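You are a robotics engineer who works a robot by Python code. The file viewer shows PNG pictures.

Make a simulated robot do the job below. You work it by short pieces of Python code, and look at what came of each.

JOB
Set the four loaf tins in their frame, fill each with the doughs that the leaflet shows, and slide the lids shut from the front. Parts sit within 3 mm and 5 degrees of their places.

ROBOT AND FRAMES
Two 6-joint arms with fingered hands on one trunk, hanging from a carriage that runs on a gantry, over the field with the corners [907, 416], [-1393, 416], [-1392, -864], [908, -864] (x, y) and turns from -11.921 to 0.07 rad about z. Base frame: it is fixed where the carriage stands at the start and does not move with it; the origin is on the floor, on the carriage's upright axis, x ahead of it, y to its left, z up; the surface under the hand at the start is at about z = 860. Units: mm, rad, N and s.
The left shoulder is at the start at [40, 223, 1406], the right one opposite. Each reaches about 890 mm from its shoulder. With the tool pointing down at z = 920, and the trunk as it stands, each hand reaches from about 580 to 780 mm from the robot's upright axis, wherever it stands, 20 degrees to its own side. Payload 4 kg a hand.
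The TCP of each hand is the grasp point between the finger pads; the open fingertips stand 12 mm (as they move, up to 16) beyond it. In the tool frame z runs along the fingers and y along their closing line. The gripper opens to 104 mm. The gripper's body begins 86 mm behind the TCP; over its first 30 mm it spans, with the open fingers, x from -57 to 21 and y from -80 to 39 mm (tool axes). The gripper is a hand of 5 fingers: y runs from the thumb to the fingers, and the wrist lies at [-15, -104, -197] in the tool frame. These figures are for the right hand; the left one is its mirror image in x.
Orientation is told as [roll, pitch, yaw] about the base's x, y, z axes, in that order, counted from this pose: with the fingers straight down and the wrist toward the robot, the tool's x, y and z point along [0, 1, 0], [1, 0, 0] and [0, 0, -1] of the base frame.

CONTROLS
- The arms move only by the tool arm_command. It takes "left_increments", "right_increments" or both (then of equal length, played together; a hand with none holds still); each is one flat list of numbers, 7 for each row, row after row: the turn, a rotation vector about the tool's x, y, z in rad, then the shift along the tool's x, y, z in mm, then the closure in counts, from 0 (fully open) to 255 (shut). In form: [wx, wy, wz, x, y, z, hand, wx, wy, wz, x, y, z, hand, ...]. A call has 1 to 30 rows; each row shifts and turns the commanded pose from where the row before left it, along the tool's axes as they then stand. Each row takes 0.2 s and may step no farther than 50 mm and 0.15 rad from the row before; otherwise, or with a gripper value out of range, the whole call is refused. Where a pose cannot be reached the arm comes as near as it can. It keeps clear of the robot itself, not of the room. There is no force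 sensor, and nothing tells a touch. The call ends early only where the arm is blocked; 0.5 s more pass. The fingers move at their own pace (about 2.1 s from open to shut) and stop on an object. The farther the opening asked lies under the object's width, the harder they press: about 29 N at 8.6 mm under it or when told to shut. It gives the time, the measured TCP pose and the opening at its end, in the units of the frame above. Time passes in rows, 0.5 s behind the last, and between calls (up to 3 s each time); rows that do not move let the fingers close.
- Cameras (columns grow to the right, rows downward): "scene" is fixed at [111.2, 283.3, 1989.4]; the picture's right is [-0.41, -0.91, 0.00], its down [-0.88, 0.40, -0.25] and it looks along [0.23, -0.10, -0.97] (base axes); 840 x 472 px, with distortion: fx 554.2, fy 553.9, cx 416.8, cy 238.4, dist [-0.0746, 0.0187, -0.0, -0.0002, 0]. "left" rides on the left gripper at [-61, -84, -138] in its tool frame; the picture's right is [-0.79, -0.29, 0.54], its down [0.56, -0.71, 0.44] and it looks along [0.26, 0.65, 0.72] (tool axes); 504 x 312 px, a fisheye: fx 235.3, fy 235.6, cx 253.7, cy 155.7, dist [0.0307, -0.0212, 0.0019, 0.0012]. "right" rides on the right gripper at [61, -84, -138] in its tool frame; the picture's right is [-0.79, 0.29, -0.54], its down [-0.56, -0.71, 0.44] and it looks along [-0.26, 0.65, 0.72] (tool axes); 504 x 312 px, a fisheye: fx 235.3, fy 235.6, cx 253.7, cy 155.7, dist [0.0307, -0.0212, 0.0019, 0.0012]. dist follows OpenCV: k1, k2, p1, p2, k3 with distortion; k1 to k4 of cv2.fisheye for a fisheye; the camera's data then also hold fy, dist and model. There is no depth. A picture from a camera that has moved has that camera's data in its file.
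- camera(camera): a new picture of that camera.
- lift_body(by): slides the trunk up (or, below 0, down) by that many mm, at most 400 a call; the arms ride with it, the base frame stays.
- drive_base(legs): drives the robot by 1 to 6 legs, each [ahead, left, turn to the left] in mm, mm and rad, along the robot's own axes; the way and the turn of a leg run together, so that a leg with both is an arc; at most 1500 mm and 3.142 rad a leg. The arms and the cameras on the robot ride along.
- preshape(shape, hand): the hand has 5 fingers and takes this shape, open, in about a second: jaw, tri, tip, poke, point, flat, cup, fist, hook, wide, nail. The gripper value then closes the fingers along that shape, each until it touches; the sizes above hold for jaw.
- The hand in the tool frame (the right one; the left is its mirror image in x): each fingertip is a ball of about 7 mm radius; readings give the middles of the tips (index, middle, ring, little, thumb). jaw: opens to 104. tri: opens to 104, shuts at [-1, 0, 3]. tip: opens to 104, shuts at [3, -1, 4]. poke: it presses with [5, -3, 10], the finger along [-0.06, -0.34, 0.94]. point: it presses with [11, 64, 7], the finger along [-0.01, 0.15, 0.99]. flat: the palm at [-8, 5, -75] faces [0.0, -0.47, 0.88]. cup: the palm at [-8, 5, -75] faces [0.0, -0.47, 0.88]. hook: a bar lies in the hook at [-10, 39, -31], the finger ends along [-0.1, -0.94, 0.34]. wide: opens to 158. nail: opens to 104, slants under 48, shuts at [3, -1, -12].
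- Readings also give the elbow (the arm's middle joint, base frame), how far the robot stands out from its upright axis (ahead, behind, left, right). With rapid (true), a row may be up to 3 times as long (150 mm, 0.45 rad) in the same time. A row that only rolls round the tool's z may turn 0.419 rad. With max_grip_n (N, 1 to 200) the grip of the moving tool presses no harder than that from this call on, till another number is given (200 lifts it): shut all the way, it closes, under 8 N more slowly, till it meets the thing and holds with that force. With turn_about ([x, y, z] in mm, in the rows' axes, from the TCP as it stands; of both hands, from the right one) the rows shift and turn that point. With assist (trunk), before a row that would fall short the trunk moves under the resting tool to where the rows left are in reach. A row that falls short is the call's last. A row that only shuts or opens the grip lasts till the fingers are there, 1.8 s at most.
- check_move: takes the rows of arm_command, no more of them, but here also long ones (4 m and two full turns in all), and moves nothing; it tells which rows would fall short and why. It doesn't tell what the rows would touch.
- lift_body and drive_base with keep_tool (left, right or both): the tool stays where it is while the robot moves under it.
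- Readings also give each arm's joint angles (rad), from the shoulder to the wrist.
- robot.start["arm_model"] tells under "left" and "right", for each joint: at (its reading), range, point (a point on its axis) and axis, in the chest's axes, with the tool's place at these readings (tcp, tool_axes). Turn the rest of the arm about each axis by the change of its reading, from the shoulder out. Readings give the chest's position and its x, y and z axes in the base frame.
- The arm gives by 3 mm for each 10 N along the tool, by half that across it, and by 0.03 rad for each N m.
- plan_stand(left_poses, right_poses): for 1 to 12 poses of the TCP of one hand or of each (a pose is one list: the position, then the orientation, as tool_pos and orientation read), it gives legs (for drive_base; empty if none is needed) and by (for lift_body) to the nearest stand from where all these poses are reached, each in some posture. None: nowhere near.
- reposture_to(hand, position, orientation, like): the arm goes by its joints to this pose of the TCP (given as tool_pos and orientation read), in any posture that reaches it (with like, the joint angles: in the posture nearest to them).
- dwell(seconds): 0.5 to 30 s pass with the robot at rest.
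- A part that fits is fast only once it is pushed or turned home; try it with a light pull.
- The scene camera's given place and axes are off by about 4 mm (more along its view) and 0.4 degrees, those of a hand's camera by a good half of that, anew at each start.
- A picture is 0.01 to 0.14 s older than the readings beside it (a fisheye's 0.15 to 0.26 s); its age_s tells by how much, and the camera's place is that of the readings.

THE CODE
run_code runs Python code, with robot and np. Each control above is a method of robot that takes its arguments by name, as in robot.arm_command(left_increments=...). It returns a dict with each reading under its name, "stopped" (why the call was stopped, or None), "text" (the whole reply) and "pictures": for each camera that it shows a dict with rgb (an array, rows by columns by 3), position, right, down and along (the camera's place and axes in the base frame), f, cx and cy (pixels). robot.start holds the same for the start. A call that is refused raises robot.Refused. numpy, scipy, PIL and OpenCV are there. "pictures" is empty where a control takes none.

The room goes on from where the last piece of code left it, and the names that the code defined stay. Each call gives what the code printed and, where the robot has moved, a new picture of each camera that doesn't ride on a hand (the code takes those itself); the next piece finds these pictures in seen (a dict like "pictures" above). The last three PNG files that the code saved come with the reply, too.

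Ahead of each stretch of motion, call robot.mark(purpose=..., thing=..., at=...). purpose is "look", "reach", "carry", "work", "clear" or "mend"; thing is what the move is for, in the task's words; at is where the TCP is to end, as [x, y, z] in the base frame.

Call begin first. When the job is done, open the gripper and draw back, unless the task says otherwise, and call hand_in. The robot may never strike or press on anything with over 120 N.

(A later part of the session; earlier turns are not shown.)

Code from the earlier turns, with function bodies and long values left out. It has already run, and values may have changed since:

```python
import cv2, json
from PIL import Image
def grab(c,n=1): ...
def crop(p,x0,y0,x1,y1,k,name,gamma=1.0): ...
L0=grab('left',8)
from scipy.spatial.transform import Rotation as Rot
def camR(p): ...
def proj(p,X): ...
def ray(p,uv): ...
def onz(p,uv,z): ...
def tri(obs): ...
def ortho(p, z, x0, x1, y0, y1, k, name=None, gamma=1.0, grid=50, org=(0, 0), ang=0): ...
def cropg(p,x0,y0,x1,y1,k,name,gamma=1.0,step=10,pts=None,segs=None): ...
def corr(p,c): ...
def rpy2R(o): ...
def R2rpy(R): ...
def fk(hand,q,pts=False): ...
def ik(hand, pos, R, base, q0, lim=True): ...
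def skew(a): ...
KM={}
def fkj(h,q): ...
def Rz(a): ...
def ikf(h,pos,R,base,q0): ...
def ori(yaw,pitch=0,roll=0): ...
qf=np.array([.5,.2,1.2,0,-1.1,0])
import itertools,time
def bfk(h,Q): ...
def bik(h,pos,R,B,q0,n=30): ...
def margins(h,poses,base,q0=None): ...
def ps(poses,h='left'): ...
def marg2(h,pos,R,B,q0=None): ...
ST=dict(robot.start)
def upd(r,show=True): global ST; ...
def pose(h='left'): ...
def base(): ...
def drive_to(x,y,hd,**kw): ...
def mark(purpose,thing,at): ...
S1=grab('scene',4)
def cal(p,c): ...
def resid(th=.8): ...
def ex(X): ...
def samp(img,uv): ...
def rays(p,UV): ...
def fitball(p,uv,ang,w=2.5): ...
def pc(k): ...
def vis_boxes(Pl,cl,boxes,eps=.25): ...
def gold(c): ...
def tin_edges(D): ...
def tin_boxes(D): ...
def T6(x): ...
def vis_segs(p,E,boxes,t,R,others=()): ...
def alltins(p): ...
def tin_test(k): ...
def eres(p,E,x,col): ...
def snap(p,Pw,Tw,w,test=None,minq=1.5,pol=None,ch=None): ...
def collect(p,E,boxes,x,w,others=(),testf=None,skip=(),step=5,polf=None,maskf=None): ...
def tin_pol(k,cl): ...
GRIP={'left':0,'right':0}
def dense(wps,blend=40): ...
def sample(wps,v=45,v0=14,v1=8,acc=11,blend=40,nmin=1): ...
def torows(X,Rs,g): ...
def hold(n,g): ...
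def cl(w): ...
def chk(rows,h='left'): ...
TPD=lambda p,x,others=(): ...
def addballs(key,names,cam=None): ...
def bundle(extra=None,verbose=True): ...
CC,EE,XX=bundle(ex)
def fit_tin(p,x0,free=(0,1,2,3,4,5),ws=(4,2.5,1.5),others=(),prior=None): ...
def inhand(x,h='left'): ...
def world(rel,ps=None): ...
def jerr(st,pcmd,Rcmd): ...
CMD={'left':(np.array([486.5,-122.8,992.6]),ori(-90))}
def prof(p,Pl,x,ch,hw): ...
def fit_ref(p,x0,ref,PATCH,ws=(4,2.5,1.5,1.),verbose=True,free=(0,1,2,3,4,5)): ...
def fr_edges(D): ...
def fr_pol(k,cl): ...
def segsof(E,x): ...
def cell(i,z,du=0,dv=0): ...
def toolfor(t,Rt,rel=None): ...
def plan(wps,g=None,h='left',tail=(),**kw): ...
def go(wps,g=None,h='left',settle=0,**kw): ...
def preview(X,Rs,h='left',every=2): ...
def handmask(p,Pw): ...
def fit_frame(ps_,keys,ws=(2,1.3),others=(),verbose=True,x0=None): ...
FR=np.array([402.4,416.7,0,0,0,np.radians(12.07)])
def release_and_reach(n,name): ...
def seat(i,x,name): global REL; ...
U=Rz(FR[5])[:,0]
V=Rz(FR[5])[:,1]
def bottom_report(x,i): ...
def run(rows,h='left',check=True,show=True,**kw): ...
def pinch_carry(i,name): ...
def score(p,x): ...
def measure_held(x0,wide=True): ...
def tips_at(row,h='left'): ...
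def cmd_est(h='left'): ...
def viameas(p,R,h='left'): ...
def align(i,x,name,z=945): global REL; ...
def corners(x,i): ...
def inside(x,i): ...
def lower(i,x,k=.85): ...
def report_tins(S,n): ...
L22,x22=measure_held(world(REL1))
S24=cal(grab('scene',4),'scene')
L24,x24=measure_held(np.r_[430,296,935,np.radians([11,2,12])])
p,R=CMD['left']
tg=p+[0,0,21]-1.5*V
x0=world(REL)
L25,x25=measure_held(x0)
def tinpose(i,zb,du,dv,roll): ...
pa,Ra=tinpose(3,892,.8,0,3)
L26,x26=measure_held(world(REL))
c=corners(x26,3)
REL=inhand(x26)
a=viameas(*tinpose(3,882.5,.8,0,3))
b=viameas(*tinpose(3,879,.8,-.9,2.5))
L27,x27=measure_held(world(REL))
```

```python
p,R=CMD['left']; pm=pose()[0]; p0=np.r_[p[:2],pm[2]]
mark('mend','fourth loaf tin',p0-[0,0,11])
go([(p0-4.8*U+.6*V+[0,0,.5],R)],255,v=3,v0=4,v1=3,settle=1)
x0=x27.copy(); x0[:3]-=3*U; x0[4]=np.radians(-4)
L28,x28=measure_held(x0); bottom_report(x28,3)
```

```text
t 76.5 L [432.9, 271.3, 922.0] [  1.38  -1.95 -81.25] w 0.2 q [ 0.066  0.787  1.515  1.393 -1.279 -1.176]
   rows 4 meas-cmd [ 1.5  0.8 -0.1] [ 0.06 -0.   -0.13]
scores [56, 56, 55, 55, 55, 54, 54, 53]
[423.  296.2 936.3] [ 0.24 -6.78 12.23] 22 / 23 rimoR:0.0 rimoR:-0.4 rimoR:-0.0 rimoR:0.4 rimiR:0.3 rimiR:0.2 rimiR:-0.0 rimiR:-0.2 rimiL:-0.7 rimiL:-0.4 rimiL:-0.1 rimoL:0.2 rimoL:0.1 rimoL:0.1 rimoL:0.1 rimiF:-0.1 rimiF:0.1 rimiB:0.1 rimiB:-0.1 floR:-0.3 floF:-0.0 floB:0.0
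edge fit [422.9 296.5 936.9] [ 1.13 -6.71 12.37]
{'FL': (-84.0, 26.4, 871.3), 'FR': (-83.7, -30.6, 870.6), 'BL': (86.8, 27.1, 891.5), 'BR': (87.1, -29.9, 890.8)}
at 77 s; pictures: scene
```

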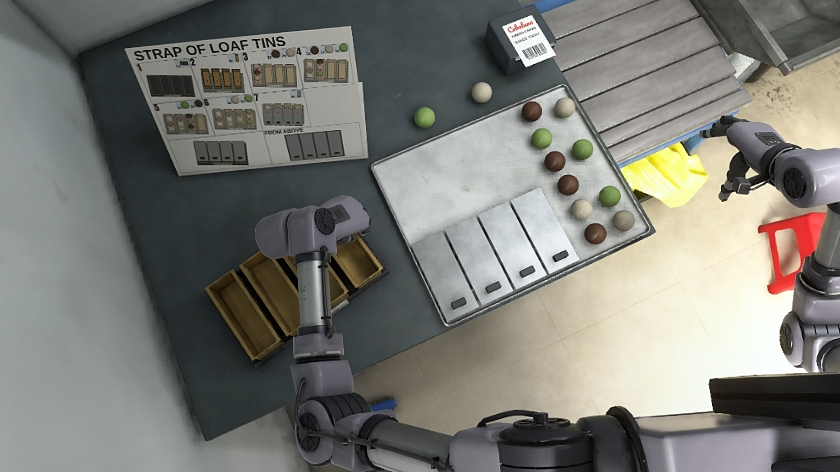

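```python
REL=inhand(x28)
def pivpose(u,v,z,pitch,roll=0):
    Rt=Rz(FR[5]+np.radians(.15))@Rot.from_euler('xy',[roll,pitch],degrees=True).as_matrix(); return viameas(*toolfor(cell(3,z,u,v)-Rt@[-86,0,-56],Rt))
w=[pivpose(-85.6,-.6,871,-6.7,.5)+(1,),pivpose(-85.8,-.5,870.3,-3.3,.3)+(2,),pivpose(-85.5,-.3,867.8,0)]
mark('mend','fourth loaf tin',w[-1][0])
go(w,255,v=6,v0=4,v1=4,settle=1)
L29,x29=measure_held(world(REL)); bottom_report(x29,3)
cropg(L29,140,40,470,312,3,'a.png',.6,step=0,segs=TPD(L29,x29))
```

```text
t 78.4 L [436.1, 273.6, 910.7] [ -5.39  -3.21 -80.79] w 0.2 q [ 0.188  0.731  1.326  1.407 -1.41  -1.23 ]
   rows 9 meas-cmd [1.5 0.2 1.5] [-0.14  0.02  0.15]
scores [69, 67, 67, 66, 66, 66, 66, 66]
[428.  300.5 923.7] [-0.67  0.52 12.11] 23 / 23 rimoR:0.0 rimoR:-0.2 rimoR:0.1 rimoR:0.3 rimiR:0.0 rimiR:-0.1 rimiR:0.0 rimiR:-0.2 rimiL:-0.6 rimiL:-0.5 rimiL:-0.1 rimoL:0.2 rimoL:0.1 rimoL:0.2 rimoL:0.1 rimiF:-0.1 rimiF:0.1 rimiB:0.1 rimiB:0.0 floR:-0.1 floR:-0.0 floF:-0.3 floB:-0.2
edge fit [427.9 300.6 923.8] [-0.62  0.43 12.27]
{'FL': (-85.8, 28.3, 868.1), 'FR': (-85.7, -28.7, 868.7), 'BL': (86.2, 28.6, 866.7), 'BR': (86.3, -28.4, 867.3)}
at 78 s; pictures: scene, a.png
```

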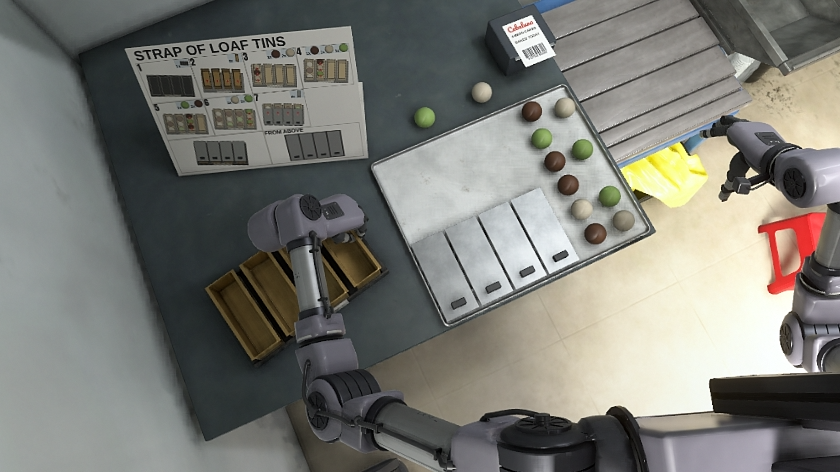

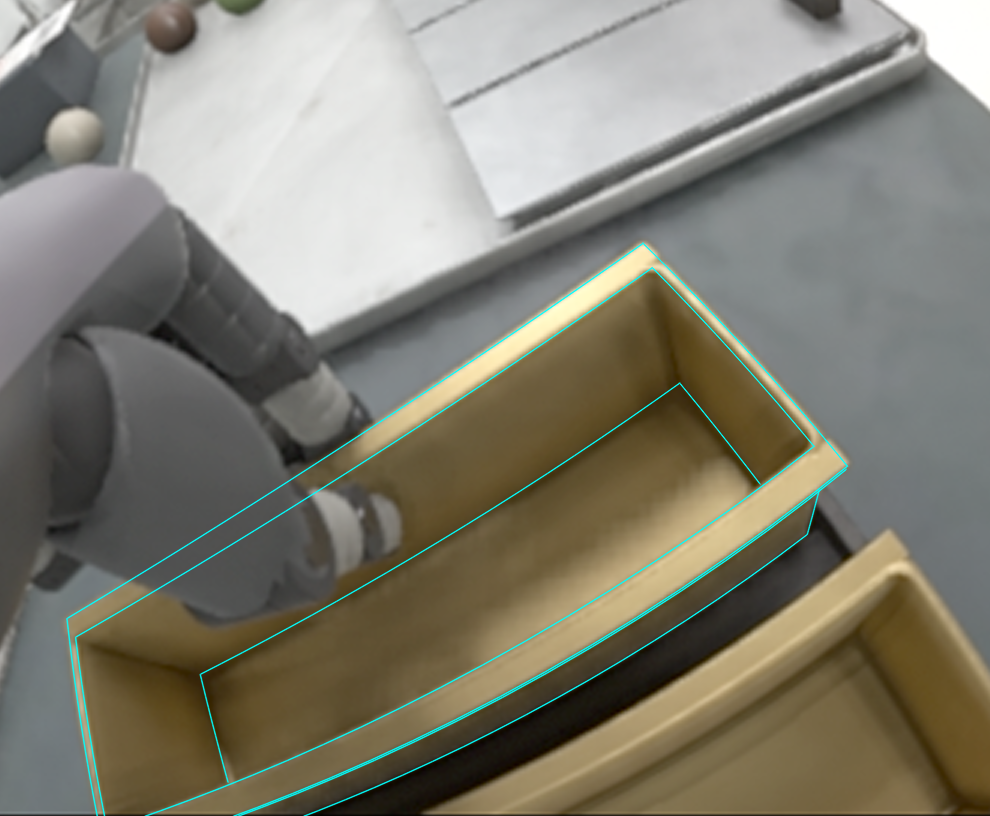

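```python
def zoomat(p,X,hw,k,gamma=.8,segs=None):
    u=proj(p,X); cropg(p,int(u[0])-hw,int(u[1])-hw,int(u[0])+hw,int(u[1])+hw,k,'t.png',gamma,step=0,segs=segs); return np.array(Image.open('t.png'))
Image.fromarray(np.hstack([zoomat(L29,XX['w1'],20,12),zoomat(L29,XX['b1'],20,12),zoomat(L22,XX['g2'],20,12)])).save('a.png')
# flatten the leaflet
def flat(p,cs,W=1500,H=1050):
    Rr=camR(p); n=[(Rr@ray(p,c)) for c in cs]; n=np.array([v[:2]/v[2] for v in n],np.float32)
    Hm=cv2.getPerspectiveTransform(np.array([[0,0],[W,0],[W,H],[0,H]],np.float32),n); Xg,Yg=np.meshgrid(np.arange(W),np.arange(H))
    q=np.stack([Xg,Yg,np.ones_like(Xg)],-1)@Hm.T; q=q/q[...,2:]; uv=proj(p,p['position']+100*q@Rr).astype(np.float32)
    return cv2.remap(p['rgb'],uv[...,0],uv[...,1],cv2.INTER_CUBIC)
fl=flat(S1,[(124.3,47.8),(350.6,25.3),(367,157),(178.6,175.7)],2000,1400)
Image.fromarray(fl[150:1000]).save('b.png')
cropg(L0,180,10,260,95,14,'c.png',1,step=0)
```

```text
at 78 s; pictures: a.png, b.png, c.png
```

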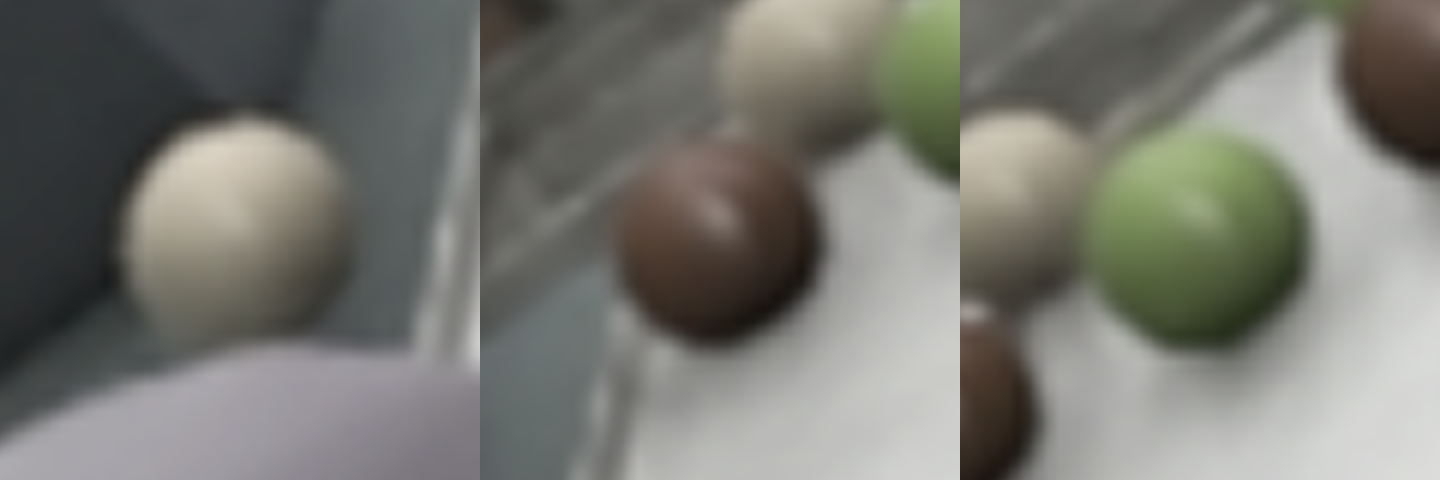

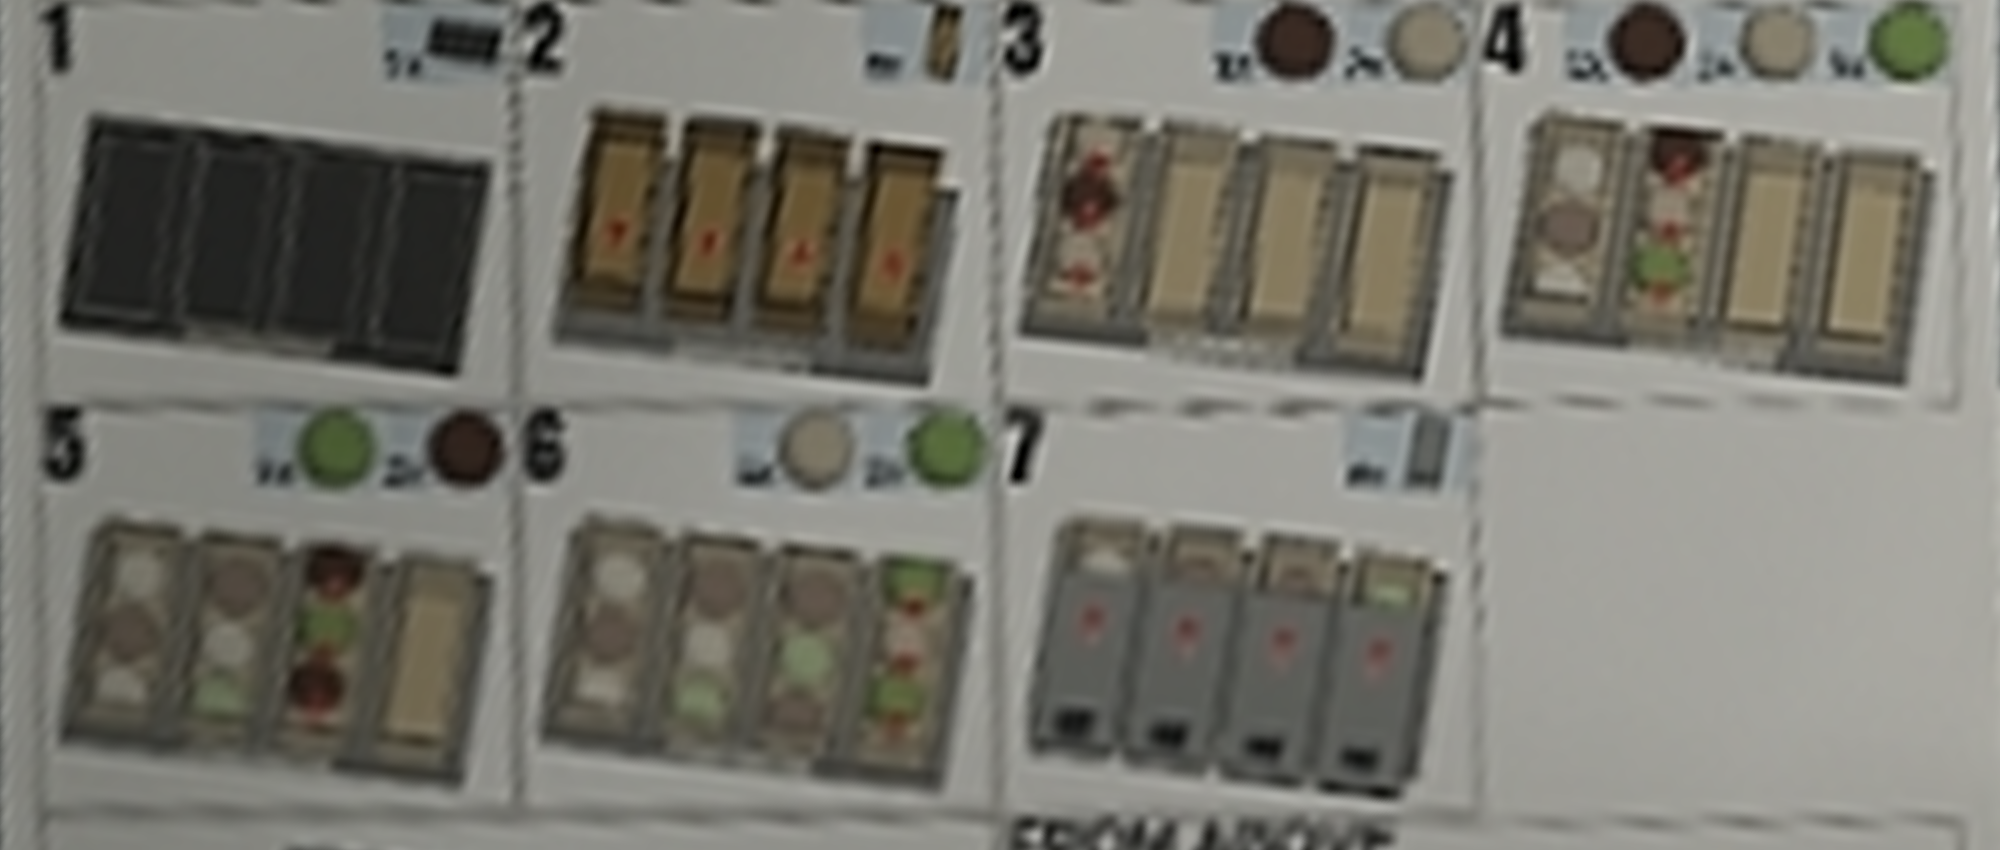

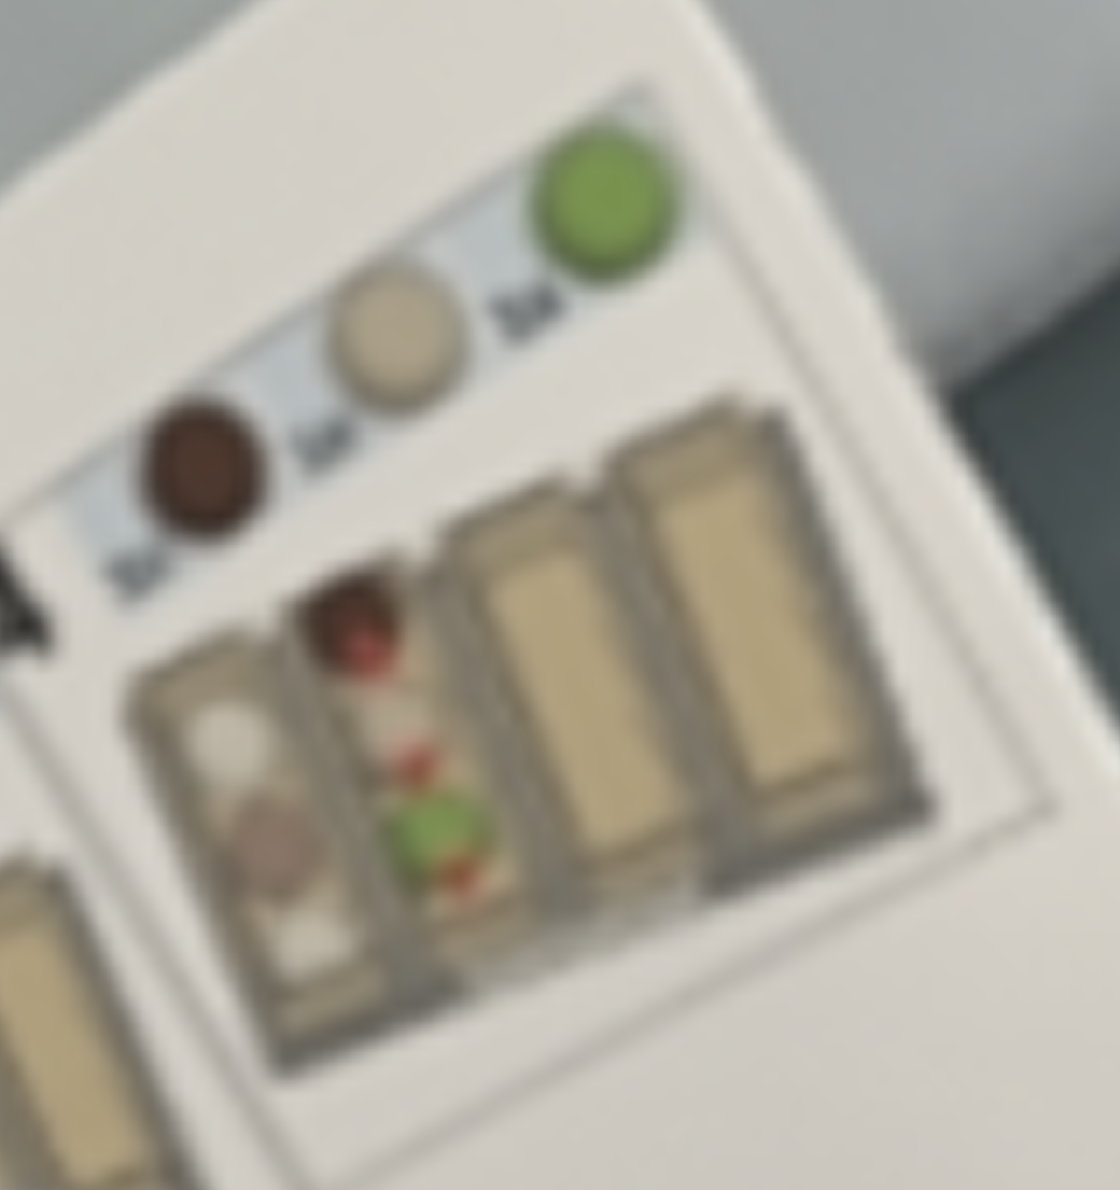

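```python
BALL={n:XX[n].copy() for n in XX if n[0] in 'gwb'}
B=np.array(list(itertools.product(np.arange(-340,-59,40),np.arange(-160,61,35),[-.25,-.37,-.5,-.62,-.75],[1260,1330,1406])))
t0=time.time()
MB={}; YB={}
for n,X in BALL.items():
    ys=[-35,-60] if n not in('g1','w1') else [-10,-40]
    m=np.array([np.minimum(marg2('left',X+[0,0,15],ori(y),B)[1],marg2('left',X+[0,0,70],ori(y),B)[1]) for y in ys]); MB[n]=m.max(0); YB[n]=np.array(ys)[m.argmax(0)]
MS={}; YS={}
for i in range(4):
    for du in (56,0,-56):
        ys=[12] if du==0 else [-20,12]
        m=np.array([np.minimum(marg2('left',cell(i,906 if du==0 else 937,du),ori(y),B)[1],marg2('left',cell(i,965,du),ori(y),B)[1]) for y in ys]); MS[i,du]=m.max(0); YS[i,du]=np.array(ys)[m.argmax(0)]
print(time.time()-t0)
allm=np.min(list(MB.values())+list(MS.values()),0)
for j in np.argsort(-allm)[:4]: print(B[j],{n:round(float(MB[n][j]),2) for n in MB},[round(float(m[j]),2) for m in MS.values()])
for i in range(4):
    tm=np.min([MS[i,du] for du in(56,0,-56)],0)
    print(i,{n:round(float(np.minimum(tm,MB[n]).max()),2) for n in MB})
```

```text
29.17558979988098
[-180.   -160.     -0.37 1406.  ] {'b1': 0.36, 'b2': 0.36, 'b3': 0.28, 'b4': 0.02, 'g1': -0.26, 'g2': 0.42, 'g3': 0.21, 'g4': -0.02, 'w1': -0.33, 'w2': 0.23, 'w3': 0.17, 'w4': -0.19} [-0.3, 0.0, -0.21, 0.31, -0.09, -0.34, 0.46, 0.05, -0.36, 0.63, 0.41, -0.26]
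[-220.   -160.     -0.25 1260.  ] {'b1': 0.26, 'b2': 0.24, 'b3': 0.15, 'b4': -0.16, 'g1': -0.28, 'g2': 0.3, 'g3': 0.1, 'g4': -0.17, 'w1': -0.36, 'w2': 0.13, 'w3': 0.02, 'w4': -0.37} [-0.26, 0.22, 0.13, 0.38, 0.11, -0.27, 0.55, 0.29, -0.31, 0.7, 0.53, -0.24]
[-180.   -125.     -0.37 1406.  ] {'b1': 0.23, 'b2': 0.28, 'b3': 0.19, 'b4': -0.09, 'g1': -0.26, 'g2': 0.35, 'g3': 0.15, 'g4': -0.1, 'w1': -0.37, 'w2': -0.04, 'w3': 0.07, 'w4': -0.26} [0.0, 0.04, 0.02, 0.38, -0.21, -0.38, 0.51, 0.06, -0.3, 0.7, 0.51, -0.22]
[-220.   -160.     -0.37 1330.  ] {'b1': 0.37, 'b2': 0.4, 'b3': 0.33, 'b4': 0.07, 'g1': -0.28, 'g2': 0.44, 'g3': 0.24, 'g4': 0.01, 'w1': -0.35, 'w2': 0.26, 'w3': 0.22, 'w4': -0.16} [-0.29, 0.14, 0.12, 0.3, -0.28, -0.38, 0.42, -0.28, -0.36, 0.57, 0.12, -0.37]
0 {'b1': 0.14, 'b2': 0.12, 'b3': 0.12, 'b4': -0.07, 'g1': -0.05, 'g2': 0.17, 'g3': 0.05, 'g4': -0.04, 'w1': -0.05, 'w2': 0.03, 'w3': 0.04, 'w4': -0.13}
1 {'b1': -0.17, 'b2': 0.25, 'b3': 0.2, 'b4': 0.12, 'g1': -0.17, 'g2': 0.28, 'g3': 0.16, 'g4': 0.12, 'w1': -0.3, 'w2': -0.17, 'w3': 0.18, 'w4': 0.05}
2 {'b1': -0.03, 'b2': 0.34, 'b3': 0.31, 'b4': 0.2, 'g1': 0.26, 'g2': 0.28, 'g3': 0.25, 'g4': 0.18, 'w1': -0.22, 'w2': -0.24, 'w3': 0.3, 'w4': 0.15}
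3 {'b1': 0.25, 'b2': 0.4, 'b3': 0.44, 'b4': 0.33, 'g1': 0.37, 'g2': 0.36, 'g3': 0.32, 'g4': 0.33, 'w1': 0.2, 'w2': 0.15, 'w3': 0.41, 'w4': 0.26}
at 78 s; pictures: none, as the robot has not moved
```

```python
rng=np.random.default_rng(0); N=1300
B=np.c_[rng.uniform(-300,20,N),rng.uniform(-220,40,N),rng.uniform(-.65,-.05,N),rng.uniform(1300,1560,N)]
def mg3(pos,R,B):
    Q,m=bik('left',pos,R,B,qf,n=20); rg=KM['left']['rg']; sv=np.linalg.svd(bfk('left',Q)[2],compute_uv=False)[:,-1]
    return np.where(m<-.15,m,np.minimum(np.minimum(np.minimum(Q-rg[:,0],rg[:,1]-Q).min(1)*2,Q[:,2]-.3),np.minimum(np.abs(Q[:,4])-.15,sv/100)))
t0=time.time()
PIT=(0,-20)
MB={(n,pt):np.array([np.minimum(mg3(X+[0,0,15],ori(y,pt),B),mg3(X+[0,0,65],ori(y,pt),B)) for y in ([-35,-60] if n not in('g1','w1') else [-10,-35])]) for n,X in BALL.items() for pt in PIT}
print(time.time()-t0)
YO={56:[-25,12,40],0:[12],-56:[-25,12,40]}
MS={(i,du,pt):np.array([mg3(cell(i,945,du),ori(y,pt),B) if du else np.minimum(mg3(cell(i,906,du),ori(y,pt),B),mg3(cell(i,955,du),ori(y,pt),B)) for y in YO[du]]) for i in range(4) for du in(56,0,-56) for pt in PIT}
print(time.time()-t0)
FILL={0:'wbw',1:'bwg',2:'bgb',3:'gwg'}
def pair(n,i,du): return np.max([np.minimum(MB[n,pt].max(0),MS[i,du,pt].max(0)) for pt in (PIT if du>=0 else (0,))],0)
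PM={(n,i,du):pair(n,i,du) for i in range(4) for du,c in zip((56,0,-56),FILL[i]) for n in BALL if n[0]==c}
best=[]
for col in 'wbg':
    sl=[(i,du) for i in range(4) for du,c in zip((56,0,-56),FILL[i]) if c==col]; ns=[n for n in BALL if n[0]==col]
    best.append([dict(zip(sl,pm)) for pm in itertools.permutations(ns)])
one=np.min([np.max([np.min([PM[(n,)+s] for s,n in a.items()],0) for a in bb],0) for bb in best],0)
for j in np.argsort(-one)[:5]: print(B[j].round(2),one[j].round(2))
for i in range(4):
    print(i,{(du,n):round(float(PM[n,i,du].max()),2) for du,c in zip((56,0,-56),FILL[i]) for n in BALL if n[0]==c})
```

```text
30.632219552993774
51.22006416320801
[-145.44 -197.79   -0.19 1396.42] -0.18
[ -50.02 -155.33   -0.37 1492.36] -0.21
[ -60.77 -115.19   -0.39 1514.55] -0.21
[-134.61 -156.39   -0.3  1433.44] -0.22
[-111.24 -119.2    -0.47 1492.67] -0.23
0 {(56, 'w1'): 0.46, (56, 'w2'): 0.41, (56, 'w3'): 0.51, (56, 'w4'): 0.3, (0, 'b1'): 0.36, (0, 'b2'): 0.38, (0, 'b3'): 0.35, (0, 'b4'): 0.21, (-56, 'w1'): 0.36, (-56, 'w2'): 0.27, (-56, 'w3'): 0.42, (-56, 'w4'): 0.32}
1 {(56, 'b1'): 0.6, (56, 'b2'): 0.7, (56, 'b3'): 0.7, (56, 'b4'): 0.55, (0, 'w1'): 0.32, (0, 'w2'): 0.29, (0, 'w3'): 0.37, (0, 'w4'): 0.22, (-56, 'g1'): 0.57, (-56, 'g2'): 0.55, (-56, 'g3'): 0.49, (-56, 'g4'): 0.5}
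2 {(56, 'b1'): 0.72, (56, 'b2'): 0.81, (56, 'b3'): 0.78, (56, 'b4'): 0.69, (0, 'g1'): 0.55, (0, 'g2'): 0.55, (0, 'g3'): 0.49, (0, 'g4'): 0.41, (-56, 'b1'): 0.5, (-56, 'b2'): 0.68, (-56, 'b3'): 0.69, (-56, 'b4'): 0.63}
3 {(56, 'g1'): 0.84, (56, 'g2'): 0.84, (56, 'g3'): 0.81, (56, 'g4'): 0.73, (0, 'w1'): 0.55, (0, 'w2'): 0.45, (0, 'w3'): 0.62, (0, 'w4'): 0.48, (-56, 'g1'): 0.75, (-56, 'g2'): 0.76, (-56, 'g3'): 0.69, (-56, 'g4'): 0.72}
at 78 s; pictures: none, as the robot has not moved
```

```python
from functools import lru_cache
@lru_cache(None)
def tinm(i,ns): return np.min([PM[n,i,du] for n,du in zip(ns,(56,0,-56))],0)
res={}
PART={'0|1|2|3':[[0],[1],[2],[3]],'01|23':[[0,1],[2,3]],'0|123':[[0],[1,2,3]],'0|1|23':[[0],[1],[2,3]],'0|12|3':[[0],[1,2],[3]],'01|2|3':[[0,1],[2],[3]],'012|3':[[0,1,2],[3]]}
for a in itertools.product(*best):
    A={**a[0],**a[1],**a[2]}; tm=[tinm(i,tuple(A[i,du] for du in(56,0,-56))) for i in range(4)]
    for k,pp in PART.items():
        g=[np.min([tm[i] for i in grp],0) for grp in pp]; v=[x.max() for x in g]; sc=min(v)+.01*sum(v)
        if k not in res or sc>res[k][0]: res[k]=(sc,np.round(v,2),[B[x.argmax()].round(2) for x in g],[[A[i,du] for du in(56,0,-56)] for i in range(4)])
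for k,v in res.items(): print(k,v[1:])
```

```text
0|1|2|3 (array([0.22, 0.29, 0.52, 0.48]), [array([-175.55, -209.38,   -0.16, 1314.67]), array([ -47.35, -204.3 ,   -0.07, 1392.66]), array([-236.22, -193.44,   -0.23, 1335.33]), array([-287.04, -181.86,   -0.48, 1390.68])], [['w3', 'b3', 'w2'], ['b1', 'w1', 'g1'], ['b4', 'g2', 'b2'], ['g3', 'w4', 'g4']])
01|23 (array([0.05, 0.28]), [array([-131.1 , -191.1 ,   -0.14, 1323.19]), array([-287.  , -135.91,   -0.49, 1388.46])], [['w3', 'b1', 'w1'], ['b2', 'w2', 'g1'], ['b3', 'g2', 'b4'], ['g3', 'w4', 'g4']])
0|123 (array([0.17, 0.08]), [array([-296.11,  -56.81,   -0.52, 1366.92]), array([-123.67, -212.86,   -0.3 , 1416.33])], [['w4', 'b2', 'w3'], ['b1', 'w1', 'g1'], ['b4', 'g2', 'b3'], ['g4', 'w2', 'g3']])
0|1|23 (array([0.22, 0.29, 0.28]), [array([-175.55, -209.38,   -0.16, 1314.67]), array([ -47.35, -204.3 ,   -0.07, 1392.66]), array([-287.  , -135.91,   -0.49, 1388.46])], [['w3', 'b2', 'w2'], ['b1', 'w1', 'g1'], ['b3', 'g2', 'b4'], ['g3', 'w4', 'g4']])
0|12|3 (array([0.22, 0.2 , 0.42]), [array([-175.55, -209.38,   -0.16, 1314.67]), array([-287.  , -135.91,   -0.49, 1388.46]), array([ -17.64, -208.39,   -0.07, 1448.88])], [['w3', 'b1', 'w2'], ['b2', 'w4', 'g3'], ['b3', 'g4', 'b4'], ['g2', 'w1', 'g1']])
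01|2|3 (array([0.05, 0.52, 0.48]), [array([-131.1 , -191.1 ,   -0.14, 1323.19]), array([-236.22, -193.44,   -0.23, 1335.33]), array([-287.04, -181.86,   -0.48, 1390.68])], [['w3', 'b1', 'w1'], ['b3', 'w2', 'g1'], ['b4', 'g2', 'b2'], ['g3', 'w4', 'g4']])
012|3 (array([0.03, 0.48]), [array([-175.55, -209.38,   -0.16, 1314.67]), array([-287.04, -181.86,   -0.48, 1390.68])], [['w1', 'b1', 'w2'], ['b2', 'w3', 'g2'], ['b4', 'g1', 'b3'], ['g3', 'w4', 'g4']])
at 78 s; pictures: none, as the robot has not moved
```

```python
N=1100
B=np.c_[rng.uniform(-320,0,N),rng.uniform(-270,-30,N),rng.uniform(-.6,.05,N),np.full(N,1406.)]
t0=time.time(); PIT=(0,-15,-30)
BY={n:([-35,-60] if n not in('g1','w1') else [0,-30]) for n in BALL}
MB={(n,pt):np.array([np.minimum(mg3(X+[0,0,15],ori(y,pt),B),mg3(X+[0,0,65],ori(y,pt),B)) for y in BY[n]]) for n,X in BALL.items() for pt in PIT}
YO={56:[-20,12,40],0:[12],-56:[-20,12,40]}; PO={56:PIT,0:(0,-15),-56:(0,)}
MS={(i,du,pt):np.array([mg3(cell(i,945,du),ori(y,pt),B) if du else np.minimum(mg3(cell(i,906,du),ori(y,pt),B),mg3(cell(i,955,du),ori(y,pt),B)) for y in (YO[du] if pt==0 else [12])]) for i in range(4) for du in(56,0,-56) for pt in PO[du]}
def pair(n,i,du): return np.max([np.minimum(MB[n,pt].max(0),MS[i,du,pt].max(0)) for pt in PO[du]],0)
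PM={(n,i,du):pair(n,i,du) for i in range(4) for du,c in zip((56,0,-56),FILL[i]) for n in BALL if n[0]==c}
tinm.cache_clear(); res={}; PART['0123']=[[0,1,2,3]]
for a in itertools.product(*best):
    A={**a[0],**a[1],**a[2]}; tm=[tinm(i,tuple(A[i,du] for du in(56,0,-56))) for i in range(4)]
    for k,pp in PART.items():
        g=[np.min([tm[i] for i in grp],0) for grp in pp]; v=[x.max() for x in g]; sc=min(v)+.01*sum(v)
        if k not in res or sc>res[k][0]: res[k]=(sc,np.round(v,2),[B[x.argmax()].round(2) for x in g],[[A[i,du] for du in(56,0,-56)] for i in range(4)])
for k,v in res.items(): print(k,v[1],[list(map(float,b[:3])) for b in v[2]],v[3])
print(time.time()-t0)
```

```text
0|1|2|3 [0.22 0.23 0.51 0.46] [[-57.07, -178.67, -0.11], [-112.27, -244.61, -0.19], [-207.64, -162.28, -0.31], [-282.77, -142.08, -0.54]] [['w2', 'b1', 'w1'], ['b4', 'w3', 'g1'], ['b2', 'g2', 'b3'], ['g3', 'w4', 'g4']]
01|23 [0.04 0.31] [[-50.49, -220.09, -0.12], [-306.25, -95.31, -0.58]] [['w3', 'b1', 'w1'], ['b2', 'w2', 'g1'], ['b3', 'g3', 'b4'], ['g2', 'w4', 'g4']]
0|123 [0.22 0.08] [[-57.07, -178.67, -0.11], [-186.74, -201.15, -0.36]] [['w2', 'b1', 'w1'], ['b2', 'w3', 'g2'], ['b3', 'g3', 'b4'], ['g1', 'w4', 'g4']]
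0|1|23 [0.22 0.26 0.31] [[-57.07, -178.67, -0.11], [-112.27, -244.61, -0.19], [-306.25, -95.31, -0.58]] [['w2', 'b1', 'w1'], ['b2', 'w3', 'g1'], ['b3', 'g3', 'b4'], ['g2', 'w4', 'g4']]
0|12|3 [0.22 0.23 0.46] [[-57.07, -178.67, -0.11], [-112.27, -244.61, -0.19], [-282.77, -142.08, -0.54]] [['w2', 'b1', 'w1'], ['b4', 'w3', 'g1'], ['b2', 'g2', 'b3'], ['g3', 'w4', 'g4']]
01|2|3 [0.04 0.51 0.46] [[-50.49, -220.09, -0.12], [-207.64, -162.28, -0.31], [-282.77, -142.08, -0.54]] [['w3', 'b1', 'w1'], ['b4', 'w2', 'g1'], ['b2', 'g2', 'b3'], ['g3', 'w4', 'g4']]
012|3 [-0.    0.46] [[-50.49, -220.09, -0.12], [-282.77, -142.08, -0.54]] [['w3', 'b1', 'w1'], ['b4', 'w2', 'g1'], ['b3', 'g2', 'b2'], ['g3', 'w4', 'g4']]
0123 [-0.22] [[-102.53, -173.31, -0.22]] [['w4', 'b1', 'w1'], ['b2', 'w2', 'g1'], ['b4', 'g2', 'b3'], ['g4', 'w3', 'g3']]
58.104074239730835
at 78 s; pictures: none, as the robot has not moved
```

```python
JOBS=[[('b1',0,0),('w2',0,56),('w1',0,-56)],[('w3',1,0),('b2',1,56),('g1',1,-56)],[('g3',2,0),('b3',2,56),('b4',2,-56),('w4',3,0),('g2',3,56),('g4',3,-56)]]
STAND=[[-57.07,-178.67,-.11,1406],[-112.27,-244.61,-.19,1406],[-306.25,-95.31,-.58,1406]]
CH={}
rng=np.random.default_rng(1)
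for k,(jobs,b0) in enumerate(zip(JOBS,STAND)):
    Bk=np.array(b0)+rng.normal(0,1,(260,4))*[22,22,.05,0]; Bk[0]=b0; opt={}
    for n,i,du in jobs:
        o=[]
        for pt in PO[du]:
            yb=[-35,-48,-60] if n not in('g1','w1') else [15,0,-15,-30]; ys=[12] if (du==0 or pt) else [-20,0,12,28,45]
            a=np.array([np.minimum(mg3(BALL[n]+[0,0,14],ori(y,pt),Bk),mg3(BALL[n]+[0,0,65],ori(y,pt),Bk)) for y in yb])
            c=np.array([np.minimum(mg3(cell(i,902 if du==0 else 936,du),ori(y,pt),Bk),mg3(cell(i,958,du),ori(y,pt),Bk)) for y in ys])
            o.append((np.minimum(a.max(0),c.max(0))+pt*.002,pt,np.array(yb)[a.argmax(0)],np.array(ys)[c.argmax(0)],a.max(0),c.max(0)))
        opt[n]=o
    tot=np.min([np.max([x[0] for x in o],0) for o in opt.values()],0); j=tot.argmax(); STAND[k]=Bk[j]; print(Bk[j].round(2),tot[j].round(2))
    for n,o in opt.items():
        x=max(o,key=lambda x:x[0][j]); CH[n]=(x[1],int(x[2][j]),int(x[3][j])); print('  ',n,CH[n],x[4][j].round(2),x[5][j].round(2))
```

```text
[ -83.38 -185.85   -0.17 1406.  ] 0.2
   b1 (0, -60, 12) 0.41 0.3
   w2 (-15, -60, 12) 0.23 0.23
   w1 (0, -15, -20) 0.32 0.24
[-118.88 -236.49   -0.22 1406.  ] 0.27
   w3 (0, -60, 12) 0.27 0.3
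   b2 (0, -60, 45) 0.61 0.38
   g1 (0, 0, -20) 0.27 0.27
[-292.17  -89.13   -0.52 1406.  ] 0.3
   g3 (0, -35, 12) 0.32 0.45
   b3 (0, -60, 28) 0.87 0.44
   b4 (0, -60, 45) 0.52 0.42
   w4 (-15, -60, 12) 0.33 0.33
   g2 (-15, -35, 12) 0.35 0.36
   g4 (0, -60, 45) 0.45 0.68
at 78 s; pictures: none, as the robot has not moved
```

```python
def resync(h='left'):
    CMD[h]=cmd_est(h)
GO=cl(62)
p,R=CMD['left']; mark('clear','fourth loaf tin',p+[0,0,58])
run(hold(1,cl(26)),check=False)
go([(p+[0,0,58],R)],lambda i,n,X: cl(26) if X[2]<950 else GO,v=25,v0=10,v1=14)
mark('reach','brown dough',BALL['b1']+[0,0,14])
drive_to(*STAND[0][:3]); resync(); print(base(),pose()[0]-CMD['left'][0])
S30=cal(grab('scene',4),'scene'); report_tins(S30,4)
def reachplan(n):
    pt,yb,ys=CH[n]; p,R=CMD['left']; tg=BALL[n]+[0,0,14]; Rb=ori(yb,pt); w=[]
    if p[2]<955: w.append((np.r_[p[:2],968],R,18))
    w+=[(np.r_[tg[:2],962],Rb,35),(tg,Rb)]
    return plan(w,lambda i,n,X: GRIP['left'] if (i<3 and X[2]<945) else GO,v=46,v0=12,v1=7,tail=(.7,))
rows,X,Rs=reachplan('b1'); print(len(rows),chk(rows)); preview(X,Rs,every=3)
```

```text
t 79.9 L [435.6, 274.1, 908.0] [ -5.39  -3.21 -80.79] w 27.7 q [ 0.19   0.73   1.323  1.403 -1.41  -1.23 ]
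   rows 1 meas-cmd [ 1.   0.7 -1.2] [-0.14  0.02  0.15]
t 81.2 L [434.6, 273.6, 967.3] [ -5.27  -3.04 -80.9 ] w 58.3 q [ 0.143  0.85   1.499  1.503 -1.412 -1.084]
   rows 4 meas-cmd [-0.   0.2  0.1] [ 0.05 -0.06  0.04]
t 83.0 L [428.1, 190.0, 967.4] [ -5.21  -3.27 -69.04] w 60.7 q [ 0.145  0.846  1.497  1.503 -1.414 -1.086]
[-82.5, -183.8, -0.167, 1406.0] [ 0.709  0.45  -0.086]
0 1.0 0.7 12.37
1 -0.4 1.5 12.26
2 0.3 0.7 12.58
3 -0.5 1.2 12.25
15 (True, 'every row is in reach')
0 [427. 190. 967.] [ 0.14  0.85  1.5   1.5  -1.41 -1.08] [0.6]
3 [446. 129. 967.] [ 0.19  0.69  1.59  1.31 -1.44 -0.95] [0.57]
6 [483.   6. 965.] [ 0.32  0.31  1.62  0.87 -1.54 -0.83] [0.46]
9 [ 522. -121.  963.] [ 0.47 -0.05  1.44  0.47 -1.49 -0.83] [0.36]
12 [ 546. -200.  921.] [ 0.58 -0.2   1.09  0.31 -1.23 -0.84] [0.2]
15 [ 546. -200.  894.] [ 0.59 -0.19  0.99  0.33 -1.15 -0.88] [0.21]
at 83 s; pictures: scene
```

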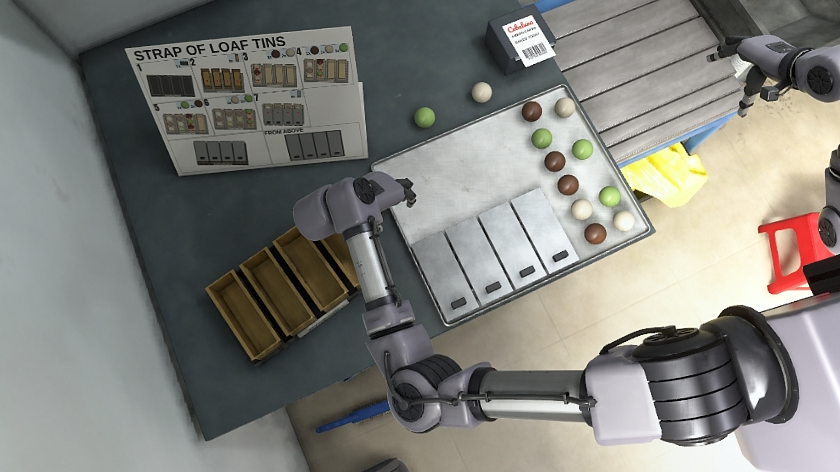

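```python
run(rows+hold(1,GO)); print(ST['left_fingertips'])
L31=cal(grab('left',5),'left'); R31=cal(grab('right',6),'right')
p,R=pose(); print('ball in tool',R.T@(BALL['b1']-p))
cropg(L31,150,90,400,312,5,'a.png',.7,step=0,pts=[BALL['b1'],BALL['g2'],BALL['b2']])
u=proj(R31,p+[0,0,30]); print(u)
cropg(R31,max(0,int(u[0])-70),int(u[1])-70,int(u[0])+60,int(u[1])+55,9,'b.png',.6,step=0,pts=[p+R@t for t in np.array(ST['left_fingertips'])])
```

```text
t 87.2 L [546.2, -200.0, 893.0] [  0.    -0.34 -60.16] w 60.7 q [ 0.59  -0.183  0.997  0.335 -1.148 -0.883]
   rows 16 meas-cmd [ 0.1  0.4 -0.6] [-0.3  -0.17 -0.16]
[[-9.7, 38.5, 4.5], [10.0, 38.2, 3.5], [25.9, -6.9, -56.1], [42.1, -10.0, -61.5], [0.0, -39.3, 3.0]]
ball in tool [-0.306  0.239 13.39 ]
[84.29  71.055]
at 87 s; pictures: scene, a.png, b.png
```

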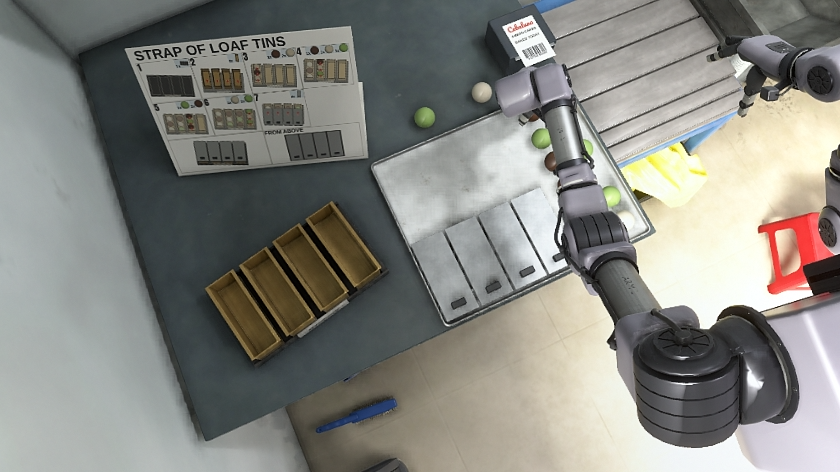

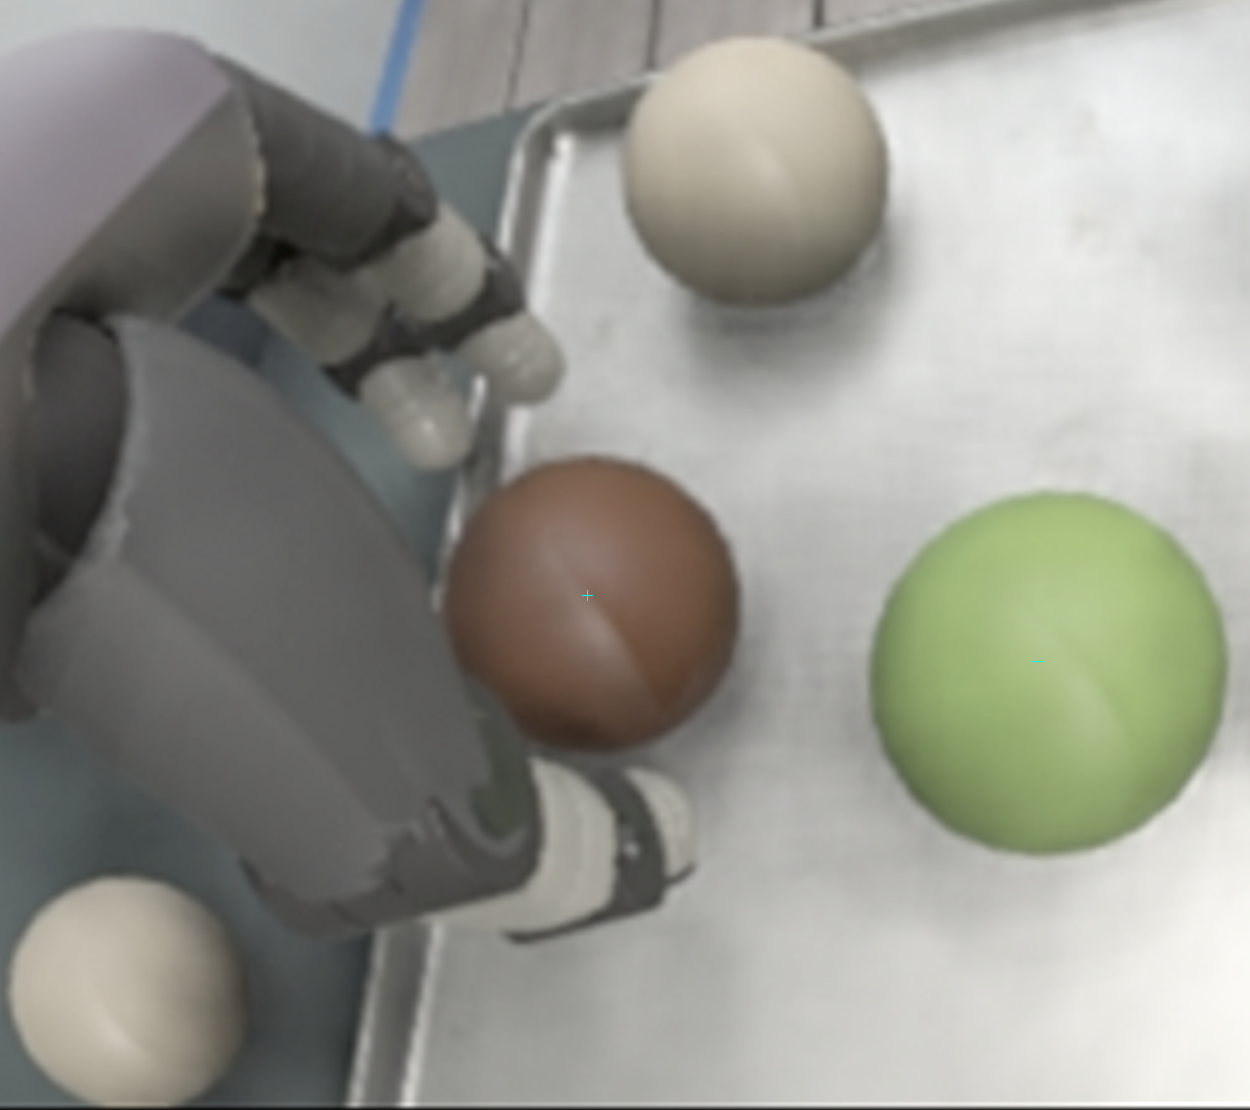

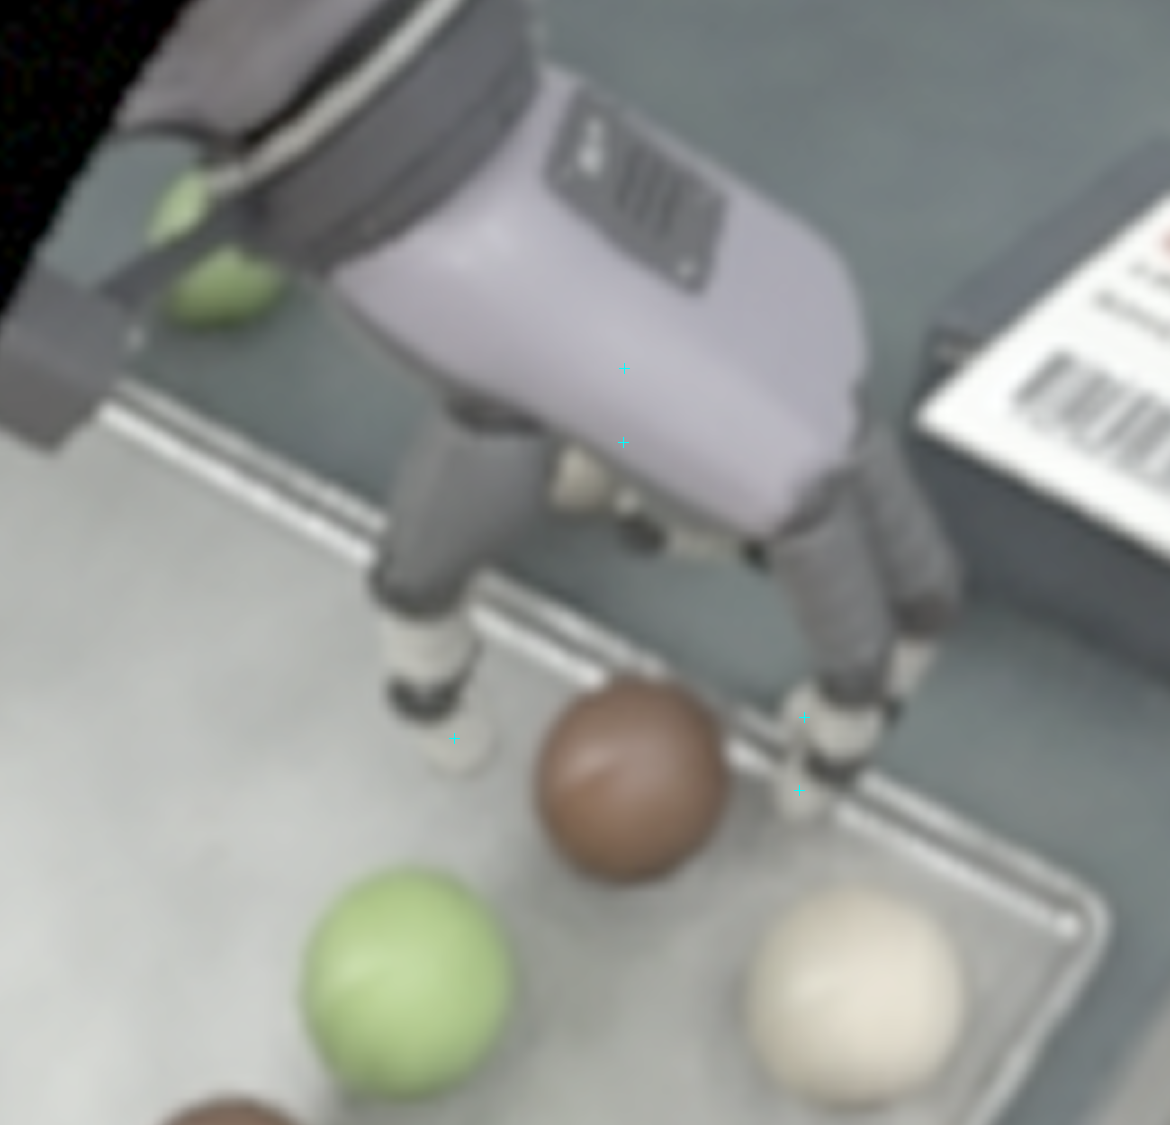

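```python
def onplane(p,uv,axis,val,ps=None):
    P_,R=ps or pose(); o=R.T@(p['position']-P_); d=R.T@ray(p,uv); return (o+d*(val-o[axis])/d[axis]).round(1)
for nm,uv,xv in [('ringDIP',(85.7,60.4),26),('ringPIP',(98.4,62.7),27),('idxPIP',(108.5,77),-12),('idxDIP',(106.5,86),-11),('thIP',(61,79),-2),('thMCP',(61,67),-4)]: print(nm,onplane(R31,uv,0,xv))
TINX={i:np.r_[cell(i,924,du,dv),0,0,np.radians(12.3)] for i,(du,dv) in enumerate([(.7,.3),(-.3,.9),(.5,.5),(0,.5)])}
def slot(i,du,z): return np.r_[TINX[i][:2],0]+Rz(TINX[i][5])@[du,0,0]+[0,0,z]
BREL=np.array([0,0,13.6])
def ball_in_hand(L,guess):
    p,R=pose(); X=p+R@guess; d=np.linalg.norm(X-L['position']); uv,a,e=fitball(L,proj(L,X),np.arcsin(22.5/d),w=5)
    uv,a,e=fitball(L,uv,a); X=L['position']+ray(L,uv)*22.45/np.sin(a); return R.T@(X-p),e
print(ball_in_hand(L31,BREL))
def carryplan(n,i,du,zball):
    pt,yb,ys=CH[n]; p,R=CMD['left']; Rs_=ori(ys,pt); rel=R.T@(BALL[n]-p); rel=np.array([0,0,14.]) if pt==0 else ori(0,pt).T@[0,0,-14.]
    tg=slot(i,du,zball)-Rs_@rel
    return plan([(np.r_[p[:2],968],R,35),(np.r_[tg[:2],968],Rs_,14),(tg,Rs_)],255,v=46,v0=10,v1=7,tail=(.7,))
rows,X,Rs=carryplan('b1',0,0,930); ok,t=chk(rows); print(len(rows),t); assert ok
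mark('reach','brown dough',pose()[0]); run(hold(1,255),check=False,max_grip_n=10); print(ST['left_fingertips'])
mark('carry','brown dough',slot(0,0,902)); run(rows+hold(1,255),check=False); print(ST['left_fingertips'])
L32=cal(grab('left',5),'left'); rel,e=ball_in_hand(L32,BREL); print(rel,e); Xb=pose()[0]+pose()[1]@rel; print((Xb-slot(0,0,0))@Rz(FR[5]))
cropg(L32,130,60,440,312,4,'a.png',.7,step=0,pts=[Xb],segs=TPD(L32,TINX[0])+TPD(L32,TINX[1]))
```

```text
ringDIP [ 26.   -1.  -31.5]
ringPIP [ 27.   24.2 -26.6]
idxPIP [-12.   46.8 -30.6]
idxDIP [-11.   45.2  -5.2]
thIP [ -2.  -45.2  -9.8]
thMCP [ -4.  -43.2 -42.1]
(array([-0.921, -2.233, 12.119]), np.float64(0.2215856419664651))
23 every row is in reach
t 89.3 L [546.4, -200.2, 893.1] [  0.    -0.34 -60.16] w 33.6 q [ 0.592 -0.183  0.997  0.335 -1.148 -0.883]
   rows 1 meas-cmd [ 0.3  0.2 -0.5] [-0.3  -0.17 -0.16]
[[-7.3, 21.6, 3.2], [9.8, 20.9, 4.0], [25.9, -7.2, -60.9], [41.3, -9.5, -66.0], [0.5, -24.8, 3.2]]
t 94.4 L [376.4, 533.7, 943.7] [ 0.17  0.29 11.8 ] w 24.9 q [-0.272  1.208  1.066  1.548 -0.527 -0.258]
   rows 24 meas-cmd [-1.4 -1.3 -0.3] [ 0.11  0.32 -0.2 ]
[[-6.9, 17.7, 4.0], [10.5, 17.7, 3.7], [27.7, -3.5, -66.2], [42.8, -7.0, -70.6], [0.6, -22.5, 3.2]]
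[ 5.422  2.652 20.886] 0.31797251549114003
[  0.913   4.523 922.818]
at 94 s; pictures: scene, a.png
```

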